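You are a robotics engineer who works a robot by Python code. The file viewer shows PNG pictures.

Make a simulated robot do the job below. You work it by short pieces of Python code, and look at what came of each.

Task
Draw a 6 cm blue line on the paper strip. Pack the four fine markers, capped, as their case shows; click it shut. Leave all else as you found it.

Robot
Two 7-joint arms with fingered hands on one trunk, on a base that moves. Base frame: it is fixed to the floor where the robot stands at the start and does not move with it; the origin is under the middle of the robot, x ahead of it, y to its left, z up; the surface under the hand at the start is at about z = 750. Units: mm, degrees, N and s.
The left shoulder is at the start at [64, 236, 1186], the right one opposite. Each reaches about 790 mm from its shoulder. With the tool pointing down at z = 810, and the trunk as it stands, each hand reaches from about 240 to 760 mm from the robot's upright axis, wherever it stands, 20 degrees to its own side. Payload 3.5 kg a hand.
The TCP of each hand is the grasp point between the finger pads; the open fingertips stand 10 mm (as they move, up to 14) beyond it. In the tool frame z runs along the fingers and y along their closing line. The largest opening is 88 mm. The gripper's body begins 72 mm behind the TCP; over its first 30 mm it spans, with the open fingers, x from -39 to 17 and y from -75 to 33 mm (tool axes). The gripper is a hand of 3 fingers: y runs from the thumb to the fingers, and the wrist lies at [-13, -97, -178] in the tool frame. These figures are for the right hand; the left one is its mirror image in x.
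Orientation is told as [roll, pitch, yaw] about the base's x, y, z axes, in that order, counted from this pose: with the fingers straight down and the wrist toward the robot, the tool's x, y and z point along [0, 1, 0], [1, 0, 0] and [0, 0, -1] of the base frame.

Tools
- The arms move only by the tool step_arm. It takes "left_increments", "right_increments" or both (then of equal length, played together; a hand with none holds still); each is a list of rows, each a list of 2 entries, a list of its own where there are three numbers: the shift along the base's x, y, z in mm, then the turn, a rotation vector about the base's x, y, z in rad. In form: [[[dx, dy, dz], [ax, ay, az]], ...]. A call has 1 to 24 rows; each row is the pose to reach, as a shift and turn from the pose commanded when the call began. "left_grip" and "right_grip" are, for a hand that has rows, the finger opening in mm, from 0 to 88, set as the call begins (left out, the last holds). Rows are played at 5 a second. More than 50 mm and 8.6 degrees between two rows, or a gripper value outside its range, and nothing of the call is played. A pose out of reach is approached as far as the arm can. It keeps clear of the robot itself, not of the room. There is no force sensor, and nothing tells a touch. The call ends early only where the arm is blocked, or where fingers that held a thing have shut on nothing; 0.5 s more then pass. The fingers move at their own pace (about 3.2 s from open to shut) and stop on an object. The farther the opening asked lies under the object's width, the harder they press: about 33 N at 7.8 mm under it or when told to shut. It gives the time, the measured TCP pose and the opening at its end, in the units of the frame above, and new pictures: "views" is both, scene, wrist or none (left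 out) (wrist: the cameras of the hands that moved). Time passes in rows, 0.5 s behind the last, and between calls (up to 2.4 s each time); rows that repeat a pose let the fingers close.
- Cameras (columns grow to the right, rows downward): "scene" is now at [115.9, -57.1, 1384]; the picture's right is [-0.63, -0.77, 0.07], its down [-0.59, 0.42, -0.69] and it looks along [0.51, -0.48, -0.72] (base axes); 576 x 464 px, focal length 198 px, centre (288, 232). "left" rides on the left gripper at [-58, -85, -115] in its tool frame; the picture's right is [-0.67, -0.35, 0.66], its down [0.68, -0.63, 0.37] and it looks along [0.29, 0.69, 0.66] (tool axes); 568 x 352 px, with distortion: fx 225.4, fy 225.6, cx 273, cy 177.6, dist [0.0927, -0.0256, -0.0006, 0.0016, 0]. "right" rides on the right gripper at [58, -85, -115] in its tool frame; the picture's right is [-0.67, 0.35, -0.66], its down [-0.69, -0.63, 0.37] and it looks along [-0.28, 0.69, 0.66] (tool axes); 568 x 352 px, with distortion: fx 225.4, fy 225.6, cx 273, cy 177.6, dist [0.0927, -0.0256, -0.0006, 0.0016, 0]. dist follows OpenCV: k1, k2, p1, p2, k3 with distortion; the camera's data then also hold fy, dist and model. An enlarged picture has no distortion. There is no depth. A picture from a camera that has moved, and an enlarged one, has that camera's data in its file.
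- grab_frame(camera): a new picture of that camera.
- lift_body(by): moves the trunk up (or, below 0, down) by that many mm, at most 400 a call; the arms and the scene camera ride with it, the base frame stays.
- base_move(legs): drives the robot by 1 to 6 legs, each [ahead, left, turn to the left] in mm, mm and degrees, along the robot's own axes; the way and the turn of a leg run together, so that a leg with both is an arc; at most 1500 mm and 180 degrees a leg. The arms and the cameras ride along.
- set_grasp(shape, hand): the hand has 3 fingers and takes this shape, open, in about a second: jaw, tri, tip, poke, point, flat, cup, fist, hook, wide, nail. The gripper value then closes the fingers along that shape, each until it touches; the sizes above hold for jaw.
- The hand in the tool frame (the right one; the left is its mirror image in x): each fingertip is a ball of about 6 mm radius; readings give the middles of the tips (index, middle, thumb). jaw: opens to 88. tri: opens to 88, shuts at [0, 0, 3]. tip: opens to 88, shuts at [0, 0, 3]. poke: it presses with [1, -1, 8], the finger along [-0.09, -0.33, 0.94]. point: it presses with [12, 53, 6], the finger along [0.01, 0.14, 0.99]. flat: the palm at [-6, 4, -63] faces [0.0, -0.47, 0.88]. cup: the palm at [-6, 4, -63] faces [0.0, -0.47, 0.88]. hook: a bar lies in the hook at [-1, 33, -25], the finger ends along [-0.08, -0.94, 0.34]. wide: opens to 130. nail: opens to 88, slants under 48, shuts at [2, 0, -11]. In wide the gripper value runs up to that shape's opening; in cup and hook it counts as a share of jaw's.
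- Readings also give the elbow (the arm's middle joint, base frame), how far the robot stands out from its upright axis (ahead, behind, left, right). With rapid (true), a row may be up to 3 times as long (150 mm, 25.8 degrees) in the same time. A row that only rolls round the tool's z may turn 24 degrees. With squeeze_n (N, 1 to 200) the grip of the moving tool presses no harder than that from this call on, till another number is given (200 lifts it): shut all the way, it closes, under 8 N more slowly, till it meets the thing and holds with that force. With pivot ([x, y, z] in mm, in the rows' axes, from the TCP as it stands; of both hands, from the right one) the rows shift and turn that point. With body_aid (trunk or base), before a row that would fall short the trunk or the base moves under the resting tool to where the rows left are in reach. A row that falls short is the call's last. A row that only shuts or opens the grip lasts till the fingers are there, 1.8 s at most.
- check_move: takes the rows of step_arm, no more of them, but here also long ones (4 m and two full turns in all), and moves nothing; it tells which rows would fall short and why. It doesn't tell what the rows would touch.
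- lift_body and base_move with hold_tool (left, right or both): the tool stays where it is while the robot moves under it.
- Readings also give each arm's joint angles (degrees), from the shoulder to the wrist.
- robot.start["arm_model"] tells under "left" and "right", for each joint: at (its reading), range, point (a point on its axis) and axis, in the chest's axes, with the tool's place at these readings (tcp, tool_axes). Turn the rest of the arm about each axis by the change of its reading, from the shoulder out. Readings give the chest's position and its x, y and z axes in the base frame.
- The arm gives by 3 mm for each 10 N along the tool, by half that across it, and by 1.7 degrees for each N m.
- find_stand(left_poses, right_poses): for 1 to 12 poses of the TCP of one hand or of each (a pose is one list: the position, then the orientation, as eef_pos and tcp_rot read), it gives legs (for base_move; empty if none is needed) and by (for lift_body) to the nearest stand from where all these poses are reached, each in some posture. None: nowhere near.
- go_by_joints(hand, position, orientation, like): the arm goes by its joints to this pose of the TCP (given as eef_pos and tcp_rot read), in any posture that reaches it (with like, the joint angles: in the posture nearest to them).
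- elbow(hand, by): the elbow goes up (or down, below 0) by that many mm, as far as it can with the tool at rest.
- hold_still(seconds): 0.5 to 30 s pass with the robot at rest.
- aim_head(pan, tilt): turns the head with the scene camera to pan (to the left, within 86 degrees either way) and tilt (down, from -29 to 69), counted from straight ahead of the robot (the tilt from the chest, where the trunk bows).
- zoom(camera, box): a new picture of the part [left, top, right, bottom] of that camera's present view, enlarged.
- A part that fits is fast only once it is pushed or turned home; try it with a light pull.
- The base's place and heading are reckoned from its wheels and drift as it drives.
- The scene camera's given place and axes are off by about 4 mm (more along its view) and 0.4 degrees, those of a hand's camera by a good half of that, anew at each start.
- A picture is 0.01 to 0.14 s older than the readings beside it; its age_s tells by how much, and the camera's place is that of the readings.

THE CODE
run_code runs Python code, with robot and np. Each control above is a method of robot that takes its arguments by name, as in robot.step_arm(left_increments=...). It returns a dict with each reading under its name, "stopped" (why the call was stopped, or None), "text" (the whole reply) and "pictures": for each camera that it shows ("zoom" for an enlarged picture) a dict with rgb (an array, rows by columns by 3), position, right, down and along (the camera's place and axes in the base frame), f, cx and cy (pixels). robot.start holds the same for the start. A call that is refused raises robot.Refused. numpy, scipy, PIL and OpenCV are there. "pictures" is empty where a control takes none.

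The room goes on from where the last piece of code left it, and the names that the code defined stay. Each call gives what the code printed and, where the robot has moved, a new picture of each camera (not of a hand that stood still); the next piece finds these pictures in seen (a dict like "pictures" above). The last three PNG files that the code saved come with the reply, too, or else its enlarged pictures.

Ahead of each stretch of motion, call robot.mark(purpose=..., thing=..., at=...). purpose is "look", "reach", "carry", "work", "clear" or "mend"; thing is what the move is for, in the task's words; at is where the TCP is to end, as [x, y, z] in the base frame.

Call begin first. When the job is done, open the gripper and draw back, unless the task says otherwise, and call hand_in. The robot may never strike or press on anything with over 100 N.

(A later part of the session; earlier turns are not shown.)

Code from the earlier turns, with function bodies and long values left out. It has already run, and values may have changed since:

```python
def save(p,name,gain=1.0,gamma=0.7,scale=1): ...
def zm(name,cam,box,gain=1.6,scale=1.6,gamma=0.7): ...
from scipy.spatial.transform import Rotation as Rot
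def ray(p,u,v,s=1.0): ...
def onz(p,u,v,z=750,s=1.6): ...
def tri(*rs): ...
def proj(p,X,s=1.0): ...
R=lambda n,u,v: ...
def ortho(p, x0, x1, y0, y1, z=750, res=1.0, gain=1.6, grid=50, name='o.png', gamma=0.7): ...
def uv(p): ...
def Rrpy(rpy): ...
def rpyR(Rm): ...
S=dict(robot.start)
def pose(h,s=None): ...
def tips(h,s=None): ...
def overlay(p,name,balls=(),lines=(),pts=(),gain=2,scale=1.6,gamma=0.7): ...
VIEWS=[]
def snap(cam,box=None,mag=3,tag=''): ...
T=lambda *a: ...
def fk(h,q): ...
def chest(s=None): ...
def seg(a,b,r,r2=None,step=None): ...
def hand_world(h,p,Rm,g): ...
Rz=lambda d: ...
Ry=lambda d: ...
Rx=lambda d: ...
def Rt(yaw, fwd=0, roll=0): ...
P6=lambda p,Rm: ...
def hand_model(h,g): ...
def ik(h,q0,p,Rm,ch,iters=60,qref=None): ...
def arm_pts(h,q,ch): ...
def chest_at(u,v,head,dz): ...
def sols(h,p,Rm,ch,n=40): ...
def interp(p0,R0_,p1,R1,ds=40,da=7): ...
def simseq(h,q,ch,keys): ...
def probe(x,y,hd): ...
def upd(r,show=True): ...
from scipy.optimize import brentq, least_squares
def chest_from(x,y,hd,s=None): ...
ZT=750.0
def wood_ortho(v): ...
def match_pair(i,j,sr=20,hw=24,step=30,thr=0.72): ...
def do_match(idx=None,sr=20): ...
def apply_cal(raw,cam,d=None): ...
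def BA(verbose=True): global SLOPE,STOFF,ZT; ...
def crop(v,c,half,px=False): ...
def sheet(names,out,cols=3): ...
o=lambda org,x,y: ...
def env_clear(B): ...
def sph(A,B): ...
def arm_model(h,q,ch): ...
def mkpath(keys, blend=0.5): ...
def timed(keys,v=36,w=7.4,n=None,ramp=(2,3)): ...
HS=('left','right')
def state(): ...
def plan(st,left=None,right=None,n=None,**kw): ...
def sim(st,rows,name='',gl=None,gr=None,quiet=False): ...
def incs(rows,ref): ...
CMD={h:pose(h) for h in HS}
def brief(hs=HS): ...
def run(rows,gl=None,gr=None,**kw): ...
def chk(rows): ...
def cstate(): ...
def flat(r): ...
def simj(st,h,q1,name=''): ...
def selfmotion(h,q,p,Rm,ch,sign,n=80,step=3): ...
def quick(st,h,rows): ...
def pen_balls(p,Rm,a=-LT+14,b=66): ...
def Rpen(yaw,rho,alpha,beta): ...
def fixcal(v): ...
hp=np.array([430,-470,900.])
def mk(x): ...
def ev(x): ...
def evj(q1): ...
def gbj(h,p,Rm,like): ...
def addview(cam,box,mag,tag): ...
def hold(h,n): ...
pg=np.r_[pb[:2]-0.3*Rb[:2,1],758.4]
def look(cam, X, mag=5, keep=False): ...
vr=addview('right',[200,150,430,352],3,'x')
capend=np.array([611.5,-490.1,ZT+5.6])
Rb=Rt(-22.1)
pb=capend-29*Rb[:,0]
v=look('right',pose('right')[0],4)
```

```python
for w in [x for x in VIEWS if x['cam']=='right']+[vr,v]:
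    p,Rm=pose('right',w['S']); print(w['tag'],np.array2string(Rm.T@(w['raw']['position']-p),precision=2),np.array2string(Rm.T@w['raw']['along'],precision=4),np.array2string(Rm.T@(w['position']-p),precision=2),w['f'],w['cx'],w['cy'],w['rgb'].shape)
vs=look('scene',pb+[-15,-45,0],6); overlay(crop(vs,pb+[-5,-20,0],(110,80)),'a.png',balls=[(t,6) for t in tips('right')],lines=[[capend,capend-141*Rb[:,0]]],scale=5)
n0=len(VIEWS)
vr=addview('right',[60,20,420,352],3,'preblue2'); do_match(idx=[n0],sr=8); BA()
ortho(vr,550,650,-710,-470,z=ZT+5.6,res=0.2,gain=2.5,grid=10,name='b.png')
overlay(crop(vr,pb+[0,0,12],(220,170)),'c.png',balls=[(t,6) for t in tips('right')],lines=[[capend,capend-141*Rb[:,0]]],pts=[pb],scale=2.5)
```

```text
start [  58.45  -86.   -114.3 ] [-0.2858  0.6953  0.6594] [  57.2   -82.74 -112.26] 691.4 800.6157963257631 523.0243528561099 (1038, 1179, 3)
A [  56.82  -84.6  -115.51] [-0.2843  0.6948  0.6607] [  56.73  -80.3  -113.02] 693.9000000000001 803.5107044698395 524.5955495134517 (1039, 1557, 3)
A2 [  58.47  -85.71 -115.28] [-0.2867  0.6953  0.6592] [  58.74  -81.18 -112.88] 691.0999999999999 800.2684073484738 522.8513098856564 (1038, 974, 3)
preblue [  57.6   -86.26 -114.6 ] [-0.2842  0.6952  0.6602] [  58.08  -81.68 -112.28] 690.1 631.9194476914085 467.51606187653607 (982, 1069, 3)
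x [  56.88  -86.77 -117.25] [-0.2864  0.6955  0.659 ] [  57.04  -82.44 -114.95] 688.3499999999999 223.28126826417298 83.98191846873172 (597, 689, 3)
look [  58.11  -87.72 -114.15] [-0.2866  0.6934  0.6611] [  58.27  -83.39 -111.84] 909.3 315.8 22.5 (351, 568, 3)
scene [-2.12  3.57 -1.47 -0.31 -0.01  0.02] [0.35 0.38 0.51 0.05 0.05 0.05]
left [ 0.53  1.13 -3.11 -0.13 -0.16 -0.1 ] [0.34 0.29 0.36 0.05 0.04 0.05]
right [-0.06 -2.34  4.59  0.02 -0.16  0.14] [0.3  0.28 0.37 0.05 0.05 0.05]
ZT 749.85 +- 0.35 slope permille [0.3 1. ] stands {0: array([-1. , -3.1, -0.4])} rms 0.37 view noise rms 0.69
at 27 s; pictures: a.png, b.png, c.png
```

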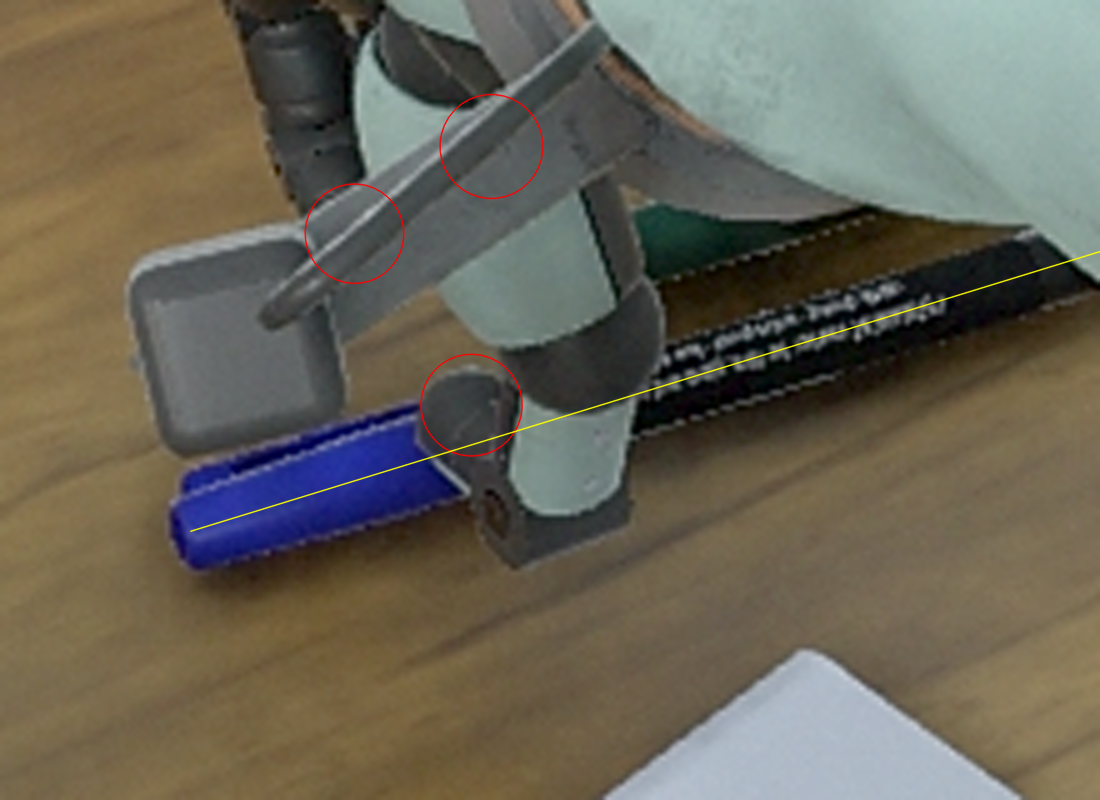

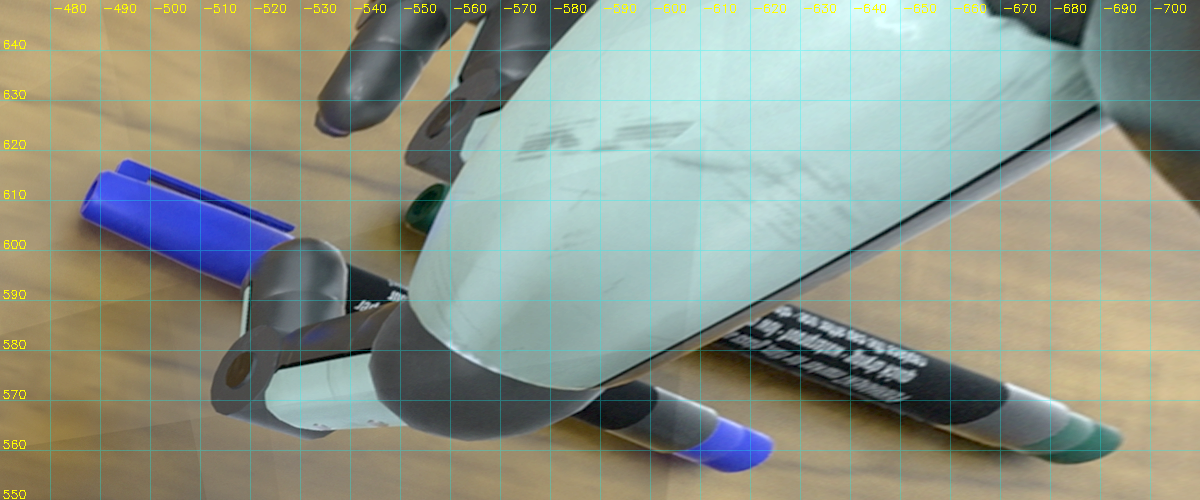

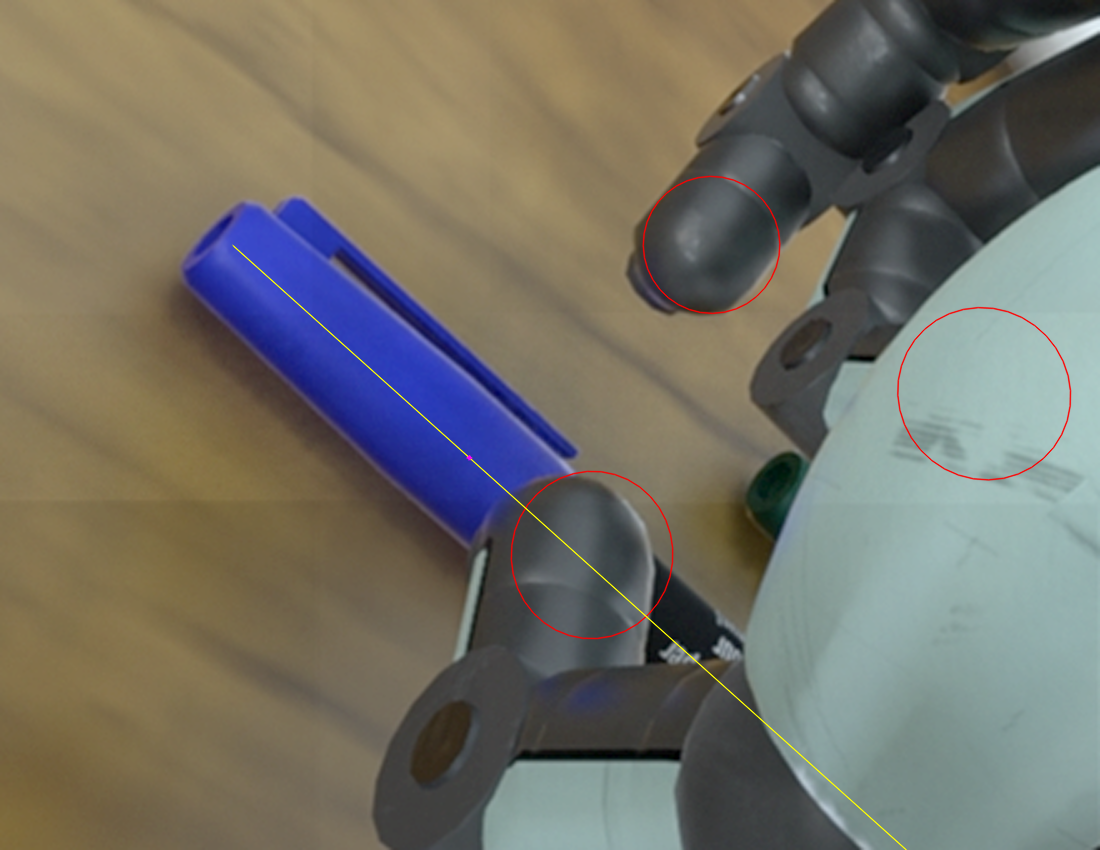

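```python
pg=np.r_[(CMD['right'][0]-0.6*Rb[:,1])[:2],744.6]
robot.mark(purpose='mend',thing='cap of the blue fine marker',at=[float(x) for x in pg])
run(plan(cstate(),right=[(pg,Rb)],v=12,ramp=(0,3)))
run(hold('right',2),gr=0,squeeze_n=5)
# hand cameras: rigid mount in the tool frame
MNT={}
for h in HS:
    Ps=[];Rs=[]
    for w in VIEWS:
        if w['cam']==h:
            w.setdefault('given',w['raw']); g_=w['given']; p,Rm=pose(h,w['S']); Ps.append(Rm.T@(g_['position']-p)); Rs.append(Rm.T@np.c_[g_['right'],g_['down'],g_['along']])
    nom=np.array([58 if h=='right' else -58,-85,-115.]); MNT[h]=(nom+np.clip(np.mean(Ps,0)-nom,-.4,.4),Rot.from_matrix(Rs).mean().as_matrix()); print(h,np.mean(Ps,0),np.std(Ps,0))
def fuse(w):
    w.setdefault('given',w['raw'])
    if w['cam']=='scene': return
    h=w['cam']; g_=w['given']; p,Rm=pose(h,w['S']); Rc=Rot.from_matrix([Rm@MNT[h][1],np.c_[g_['right'],g_['down'],g_['along']]]).mean().as_matrix()
    w['raw']=dict(position=0.4*g_['position']+0.6*(p+Rm@MNT[h][0]),right=Rc[:,0],down=Rc[:,1],along=Rc[:,2])
def toolcam(h,d=None):
    m=MNT[h]; return apply_cal(dict(position=m[0],right=m[1][:,0],down=m[1][:,1],along=m[1][:,2]),h,d)
def intool(v):
    p,Rc=toolcam(v['cam']); o=dict(v); o.update(position=p,right=Rc[:,0],down=Rc[:,1],along=Rc[:,2]); return o
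def tcp_of(v):
    p,Rc=toolcam(v['cam']); Rm=np.c_[v['right'],v['down'],v['along']]@Rc.T; return v['position']-Rm@p,Rm
def addview(cam,box,mag,tag):
    v=snap(cam,box,mag,tag); fuse(v); return fixcal(v)
for w in VIEWS: fuse(w)
ft=lambda h:[(np.array(t),6) for t in S[h+'_fingertips']]
v=look('right',pose('right')[0]+[0,0,10],4)
overlay(intool(v),'a.png',balls=ft('right'),scale=2,gain=2.5)
vs=look('scene',pb+[-15,-45,0],6); overlay(crop(vs,pb+[-5,-20,0],(110,80)),'b.png',lines=[[capend,capend-141*Rb[:,0]]],scale=5)
```

```text
NOTE ["right joints allow a turn about the tool's z of: [70.0, -50.0]"]
right [598.3, -517.9, 744.7] [0.0, -0.1, -21.7] w 21.9 off [-1.2  0.2  0.1] [-0.  -0.1  0.4] 
   tips [[1.8, 16.3, -10.3], [-7.2, -2.9, -38.9], [0.9, -16.6, -11.9]] q [59.1, 20.9, -34.3, 63.9, 47.7, -70.4, 42.9] elb [215.4, -463.0, 925.1]
NOTE ["right joints allow a turn about the tool's z of: [70.0, -50.0]"]
right [598.3, -518.0, 744.8] [0.0, -0.1, -21.7] w 8.6 off [-1.2  0.1  0.2] [-0.  -0.1  0.4] 
   tips [[3.0, 8.3, -10.5], [-7.4, -3.2, -45.4], [2.0, -11.7, -13.7]] q [59.1, 20.9, -34.3, 64.0, 47.7, -70.4, 42.9] elb [215.4, -463.0, 925.1]
left [ -59.2  -85.3 -114.7] [0.4 1.1 0.7]
right [  57.9  -86.1 -114.8] [0.6 1.  0.5]
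at 29 s; pictures: scene, right, a.png, b.png
```

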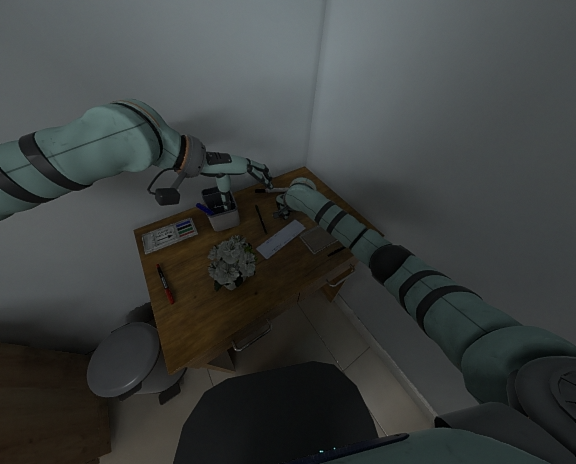

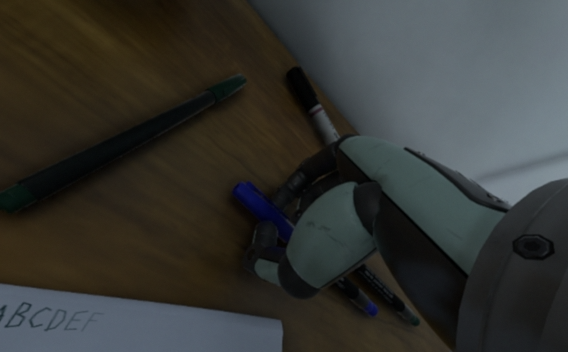

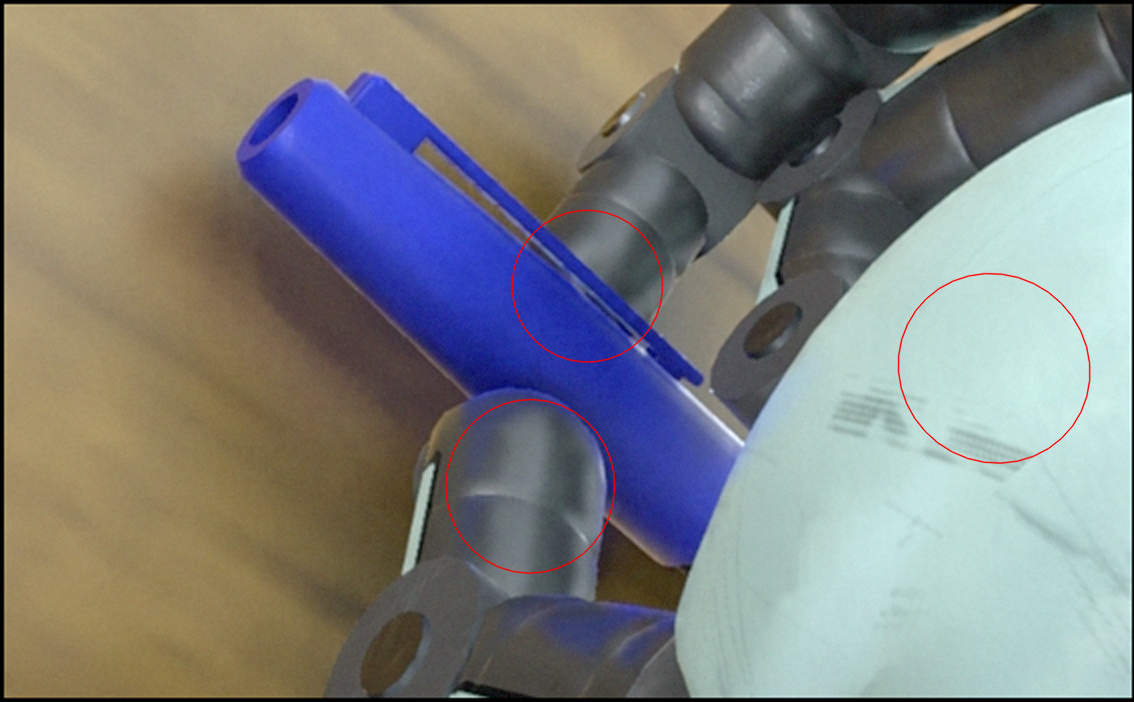

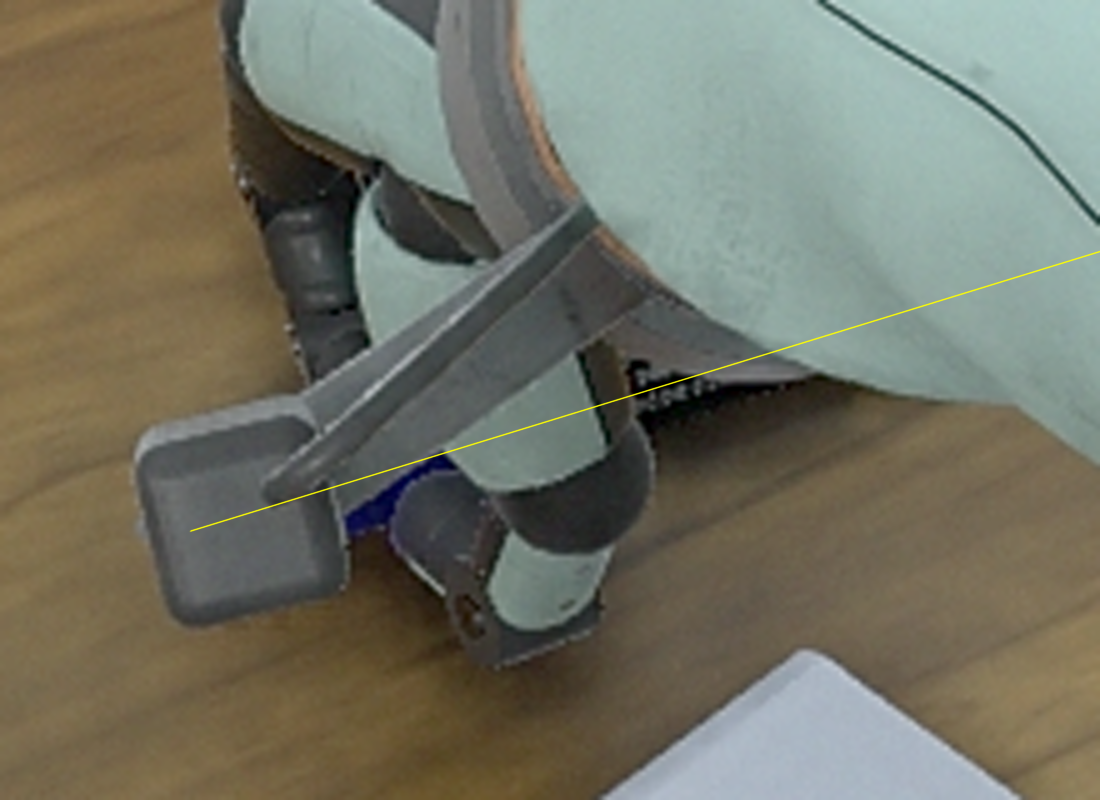

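```python
robot.mark(purpose='carry',thing='blue fine marker',at=[float(x) for x in hp])
run(plan(cstate(),right=[(pg+[0,0,48],Rb)],v=8.01,ramp=(0,0)))
vr=addview('right',[200,150,430,352],3,'x'); VIEWS.pop(); overlay(intool(vr),'c.png',balls=ft('right'),scale=1.7,gain=2.5)
vs=look('scene',pb+[-15,-45,40],6); overlay(crop(vs,pb+[-15,-45,40],(150,110)),'b.png',scale=4)
vl=look('left',pb+[-15,-45,40],4); overlay(vl,'a.png',scale=2,gain=3.5)
```

```text
NOTE ["right joints allow a turn about the tool's z of: [80.0, -60.0]"]
right [597.7, -517.6, 793.6] [0.0, -0.1, -21.7] w 8.4 off [-1.8  0.5  1. ] [-0.  -0.1  0.4] 
   tips [[3.0, 8.3, -10.5], [-6.7, -2.4, -48.0], [3.4, -12.0, -12.9]] q [61.0, 22.6, -31.7, 69.9, 52.0, -79.6, 46.3] elb [219.4, -475.3, 935.7]
at 31 s; pictures: scene, right, c.png, b.png, a.png
```

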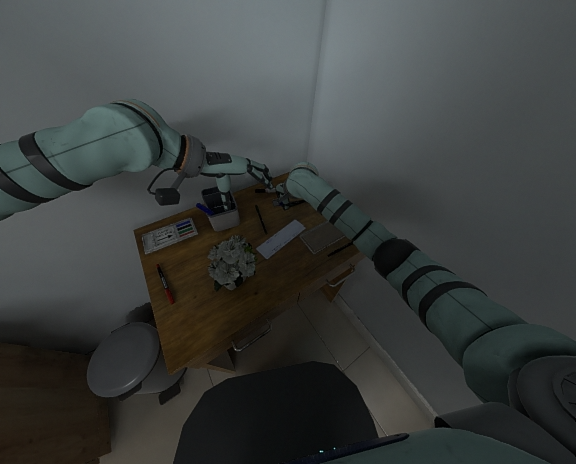

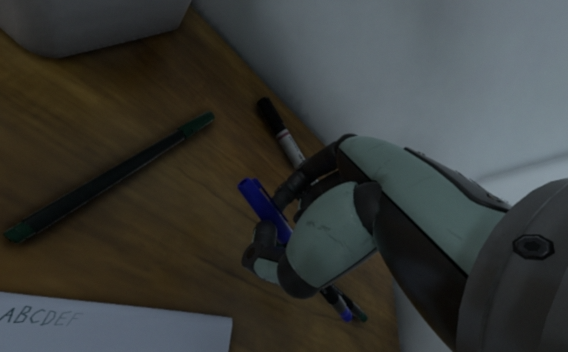

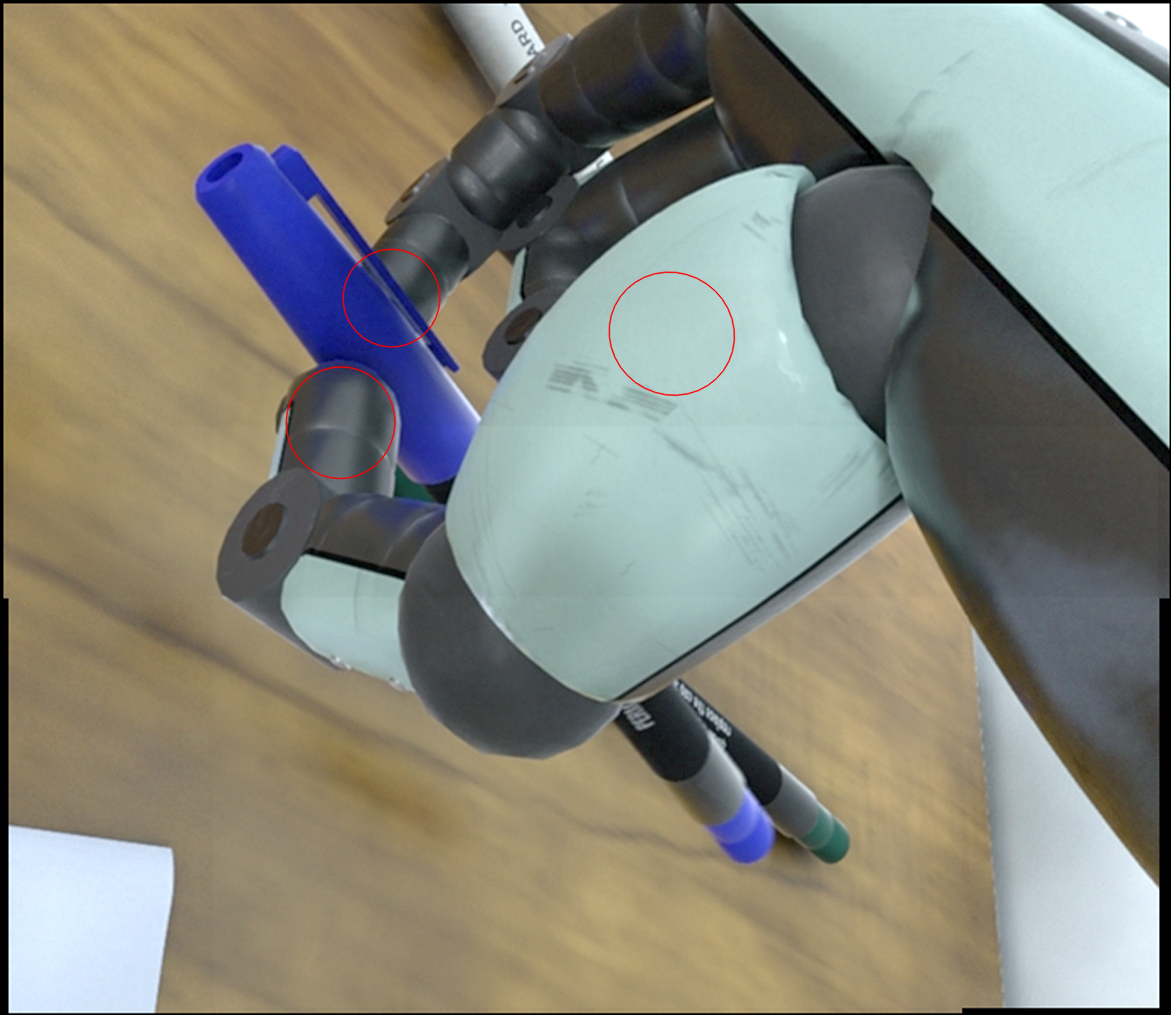

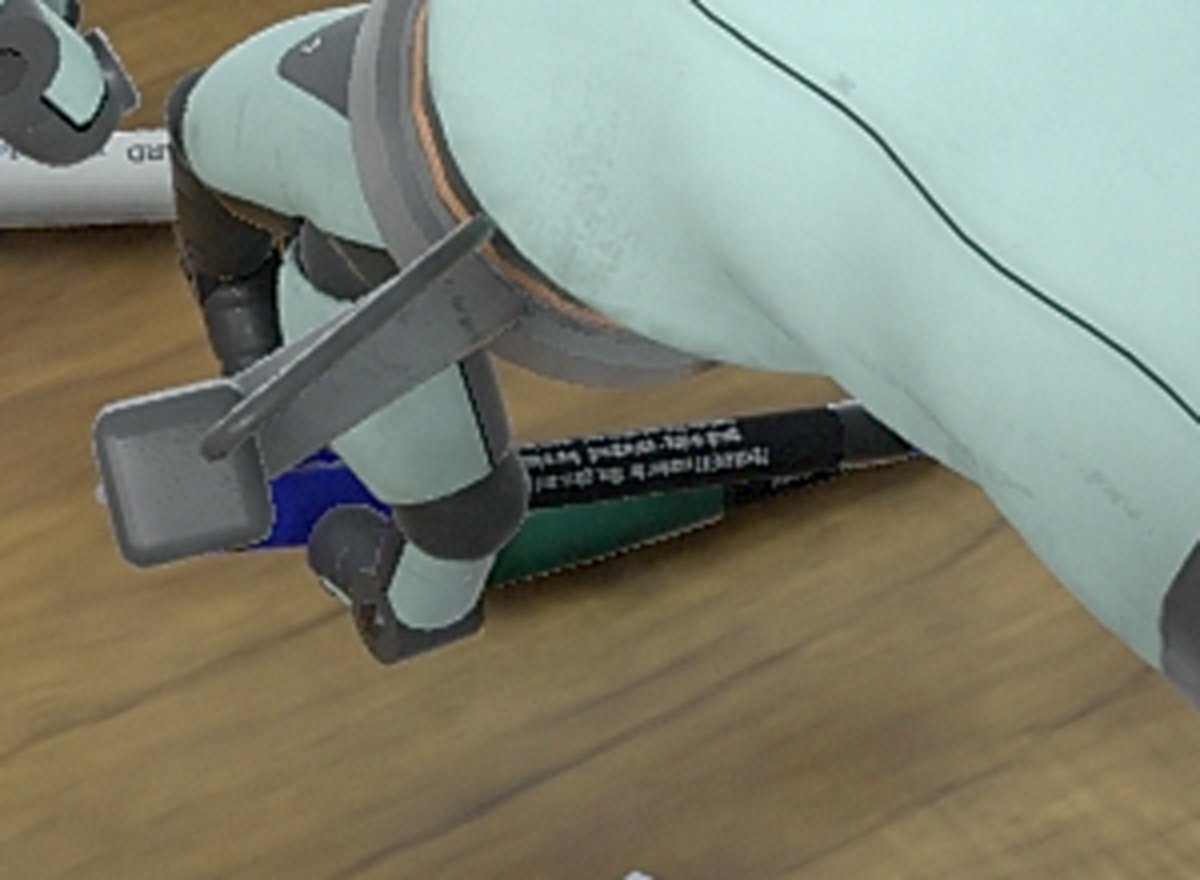

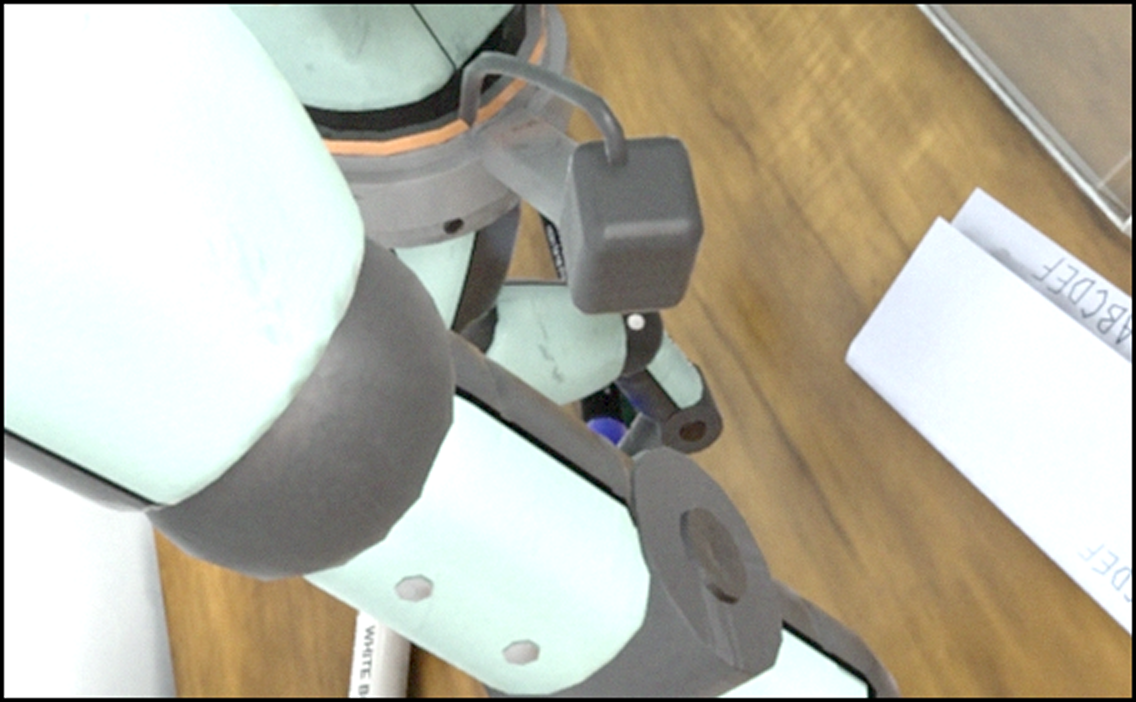

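```python
ML=142.0
def fitmarker(obs,x0,d0,prior=None):
    # obs: (ray, s or None, sigma); returns cap end, direction to the tail
    def res(x):
        c=x[:3]; d=x[3:]/np.linalg.norm(x[3:]); r=[[np.linalg.norm(x[3:])-1]]
        for (o,e),s,sg in obs:
            if s is None: n=np.cross(e,d); r.append([(c-o)@n/np.linalg.norm(n)/sg])
            else: r.append(np.cross(c+s*d-o,e)/sg)
        if prior: r.append(prior(c,d))
        return np.concatenate(r)
    sol=least_squares(res,np.r_[x0,d0]); d=sol.x[3:]/np.linalg.norm(sol.x[3:])
    print('fit resid',np.abs(sol.fun).max().round(2)); return sol.x[:3],d
def totool(h,c,d,P=None):
    p,Rm=P or pose(h); return Rm.T@(c-p),Rm.T@d
cs=crop(vs,pb+[-15,-45,40],(150,110))
c,d=fitmarker([(ray(vr,224,170,1.7),0,.3),(ray(vr,748,838,1.7),ML,.4),(ray(vr,440,452,1.7),None,.5),(ray(cs,560,480,4),None,.8),(ray(cs,838,437,4),None,.8),(ray(cs,280,508,4),None,.8)],capend+[0,0,50],-Rb[:,0])
ct,dt=totool('right',c,d,tcp_of(vr)); print(c,d*100,ct,dt*100,ct+28*dt, 'tail z',(c+ML*d)[2])
```

```text
fit resid 0.96
[ 601.1 -480.9  822.9] [-31.7 -91.4 -25.5] [ 35.  -10.7 -28.6] [-96.6   4.5  25.5] [  7.9  -9.5 -21.5] tail z 786.6645598562628
at 31 s; pictures: none, as the robot has not moved
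```

```python
def between(h,ix=(0,2),P=None,sg=0.5):
    t=np.array(S[h+'_fingertips']); a,b=t[ix[0]],t[ix[1]]
    if P is not None: a,b=P[1]@a+P[0],P[1]@b+P[0]
    dist=lambda p,c,d:np.linalg.norm(np.cross(p-c,d))
    return lambda c,d:[(dist(a,c,d)-dist(b,c,d))/sg]
vt=intool(vr)
ct,dt=fitmarker([(ray(vt,224,170,1.7),0,.3),(ray(vt,748,838,1.7),ML,.4),(ray(vt,440,452,1.7),None,.5)],[30,0,-20],[-1,0,.3],between('right'))
s0=(ct[0]-3.2)/-dt[0]; print(ct,dt*100,s0,ct+s0*dt)
print([np.linalg.norm(np.cross(np.array(t)-ct,dt)).round(1) for t in S['right_fingertips']])
def mk_rings(c,d,prof=((0,4.6),(47,5.8),(118,5.2),(131,5.0),(142,4.4))):
    e1=np.cross(d,[0.1,0.2,1]); e1/=np.linalg.norm(e1); e2=np.cross(d,e1)
    return [[c+s*d+r*(np.cos(t)*e1+np.sin(t)*e2) for t in np.linspace(0,2*np.pi,25)] for s,r in prof]
overlay(vt,'c.png',balls=ft('right'),lines=mk_rings(ct,dt),scale=1.7,gain=2.5)
```

```text
fit resid 0.81
[ 32.   -1.8 -17.9] [-97.9  -0.2  20.5] 29.442212619331773 [  3.2  -1.8 -11.9]
[np.float64(10.2), np.float64(37.4), np.float64(10.2)]
at 31 s; pictures: c.png
```

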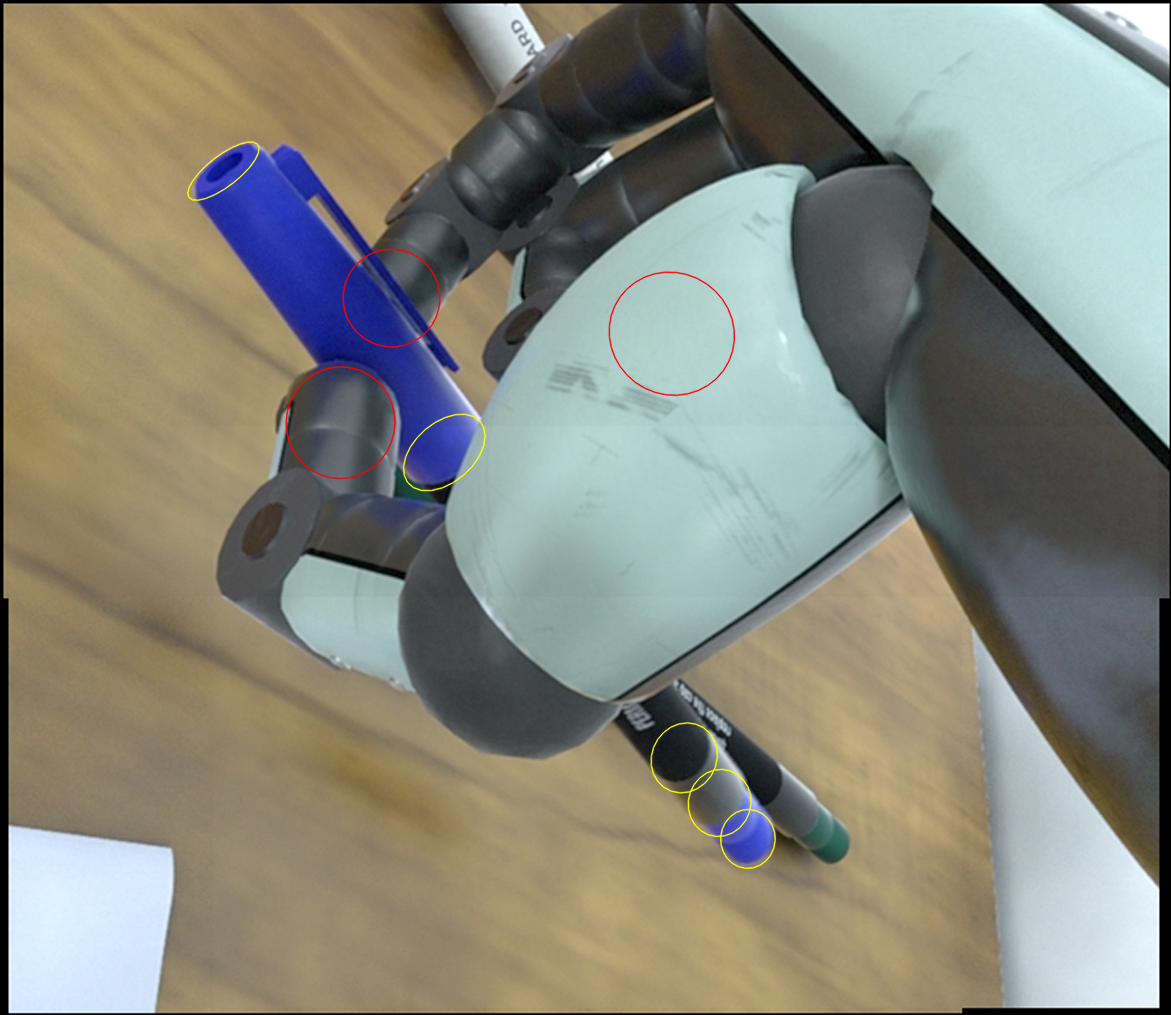

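```python
hp=np.array([425,-465,850.]); RR=Rt(70,20)
def left_on(c,d,s,fwd,depth=3.3,y=0.0):
    yaw=np.degrees(np.arctan2(-d[0],d[1])); roll=np.degrees(np.arcsin(d[2]))
    Rm=Rt(yaw,fwd,roll); return c+s*d-depth*Rm[:,2]-y*Rm[:,1],Rm
c=hp+RR@ct; d=RR@dt
lp,RL=left_on(c,d,88,20); print(lp,rpyR(RL))
st=cstate(); rows=plan(st,right=[(np.array([500,-520,825]),Rt(5,8)),(hp,RR)],left=[(np.array([520,-350,975]),CMD['left'][1]),(lp-40*RL[:,2],RL)],w=7)
s1=sim(st,rows,'up',30,9); s2=sim(s1,plan(s1,left=[(lp,RL)]),'take',10,9)
if chk(rows) and s1['hh']>15 and min(min(m.values()) for m in s1['mins'].values())>20:
    robot.mark(purpose='carry',thing='blue fine marker, to the left hand for uncapping',at=[float(x) for x in hp])
    run(rows,gl=30,squeeze_n=7)
    vr=addview('right',[200,150,430,352],3,'x'); VIEWS.pop(); vt=intool(vr); overlay(vt,'c.png',balls=ft('right'),lines=mk_rings(ct,dt),scale=1.7,gain=2.5)
    vl=addview('left',[130,130,430,352],3,'x'); VIEWS.pop(); overlay(vl,'a.png',balls=[(t,6) for t in tips('left')],lines=mk_rings(c,d),scale=1.5,gain=3.5)
    vs=look('scene',c+60*d,6); overlay(vs,'b.png',lines=mk_rings(c,d),scale=2)
```

```text
[ 476.1 -484.3  852.3] [ -11.8  -19.6 -102. ]
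== up: 16 rows, hand-hand 11
  left err 0.2 dq 3 q [ 79.  26. -62.  77. 101. -43.   1.] elb [ 585.  -51. 1016.] {'plant': 62}
  right err 0.1 dq 9 q [  50.   44.  -25.   81.  144. -107.  -42.] elb [ 110. -537.  947.] {'rwall': 77, 'desk': 60}
== take: 4 rows, hand-hand 22
  left err 0.2 dq 2 q [ 77.  22. -63.  72.  99. -40.  -3.] elb [570. -62. 995.] {'plant': 29}
every row is in reach
at 31 s; pictures: scene
```

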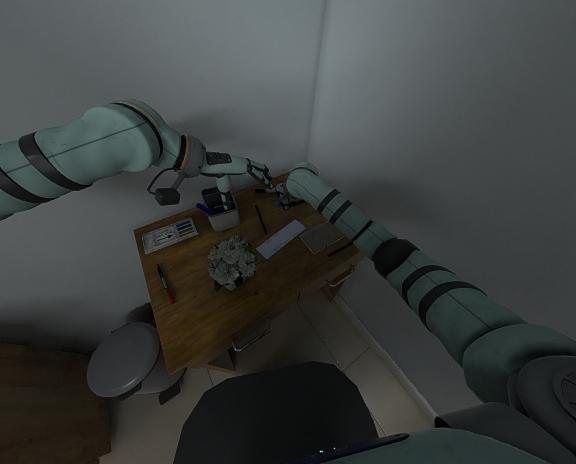

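```python
hp=np.array([425,-465,880.]); c=hp+RR@ct; d=RR@dt
lp,RL=left_on(c,d,88,20)
def delayed(rows,h,st,keys,k,**kw):
    n=len(next(iter(rows.values()))); r=timed([st['P'][h]]+keys,n=n-k,**kw); rows=dict(rows); rows[h]=[st['P'][h]]*(n-len(r))+r; return rows
st=cstate(); rows=plan(st,right=[(np.array([490,-525,835]),Rt(5,8)),(hp,RR)],w=7)
rows=delayed(rows,'left',st,[(lp-42*RL[:,2],RL)],7)
s1=sim(st,rows,'up',30,9); s2=sim(s1,plan(s1,left=[(lp,RL)]),'take',10,9)
def safe(s,hh=15,env=20): return s['hh']>hh and min(min(m.values()) for m in s['mins'].values())>env and max(s['err'].values())<1
if chk(rows) and safe(s1):
    robot.mark(purpose='carry',thing='blue fine marker, to the left hand for uncapping',at=[float(x) for x in hp])
    run(rows,gl=30,squeeze_n=7)
    vr=addview('right',[200,150,430,352],3,'x'); VIEWS.pop(); vt=intool(vr); overlay(vt,'c.png',balls=ft('right'),lines=mk_rings(ct,dt),scale=1.7,gain=2.5)
    vl=addview('left',[130,130,430,352],3,'x'); VIEWS.pop(); overlay(vl,'a.png',balls=[(t,6) for t in tips('left')],lines=mk_rings(c,d),scale=1.5,gain=3.5)
    vs=look('scene',c+60*d,6); overlay(vs,'b.png',lines=mk_rings(c,d),scale=2)
```

```text
== up: 16 rows, hand-hand 19
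  right err 0.1 dq 9 q [  52.   46.  -24.   83.  146. -108.  -38.] elb [ 112. -543.  959.] {'rwall': 71, 'desk': 61}
  left err 0.1 dq 5 q [ 82.  28. -61.  79. 102. -45.   5.] elb [ 592.  -51. 1035.] {'plant': 78}
== take: 4 rows, hand-hand 22
  left err 0.2 dq 2 q [ 80.  24. -63.  74. 100. -42.   1.] elb [ 578.  -62. 1014.] {'plant': 55}
every row is in reach
NOTE ["left joints allow a turn about the tool's z of: [60.0, -140.0]", "right joints allow a turn about the tool's z of: [160.0, -30.0]"]
right [425.0, -464.7, 881.0] [0.2, -20.1, 70.0] w 6.9 off [0.  0.3 1. ] [0.2 0.1 0.1] 
   tips [[3.0, 8.3, -10.5], [-7.3, -1.7, -49.6], [2.5, -11.6, -12.7]] q [51.9, 45.6, -24.2, 84.1, 146.0, -107.8, -36.5] elb [109.3, -544.6, 956.8]
left [488.0, -471.0, 922.0] [-11.6, -19.2, -101.9] w 30.1 off [0.6 1.6 1. ] [ 0.4 -0.3  0.2] 
   tips [[-5.3, 20.8, 2.5], [8.9, 21.2, 2.4], [-0.5, -20.9, 1.6]] q [82.4, 29.0, -61.2, 80.4, 101.4, -45.3, 6.5] elb [590.9, -50.0, 1035.5]
at 35 s; pictures: scene, right, left, c.png, a.png, b.png
```

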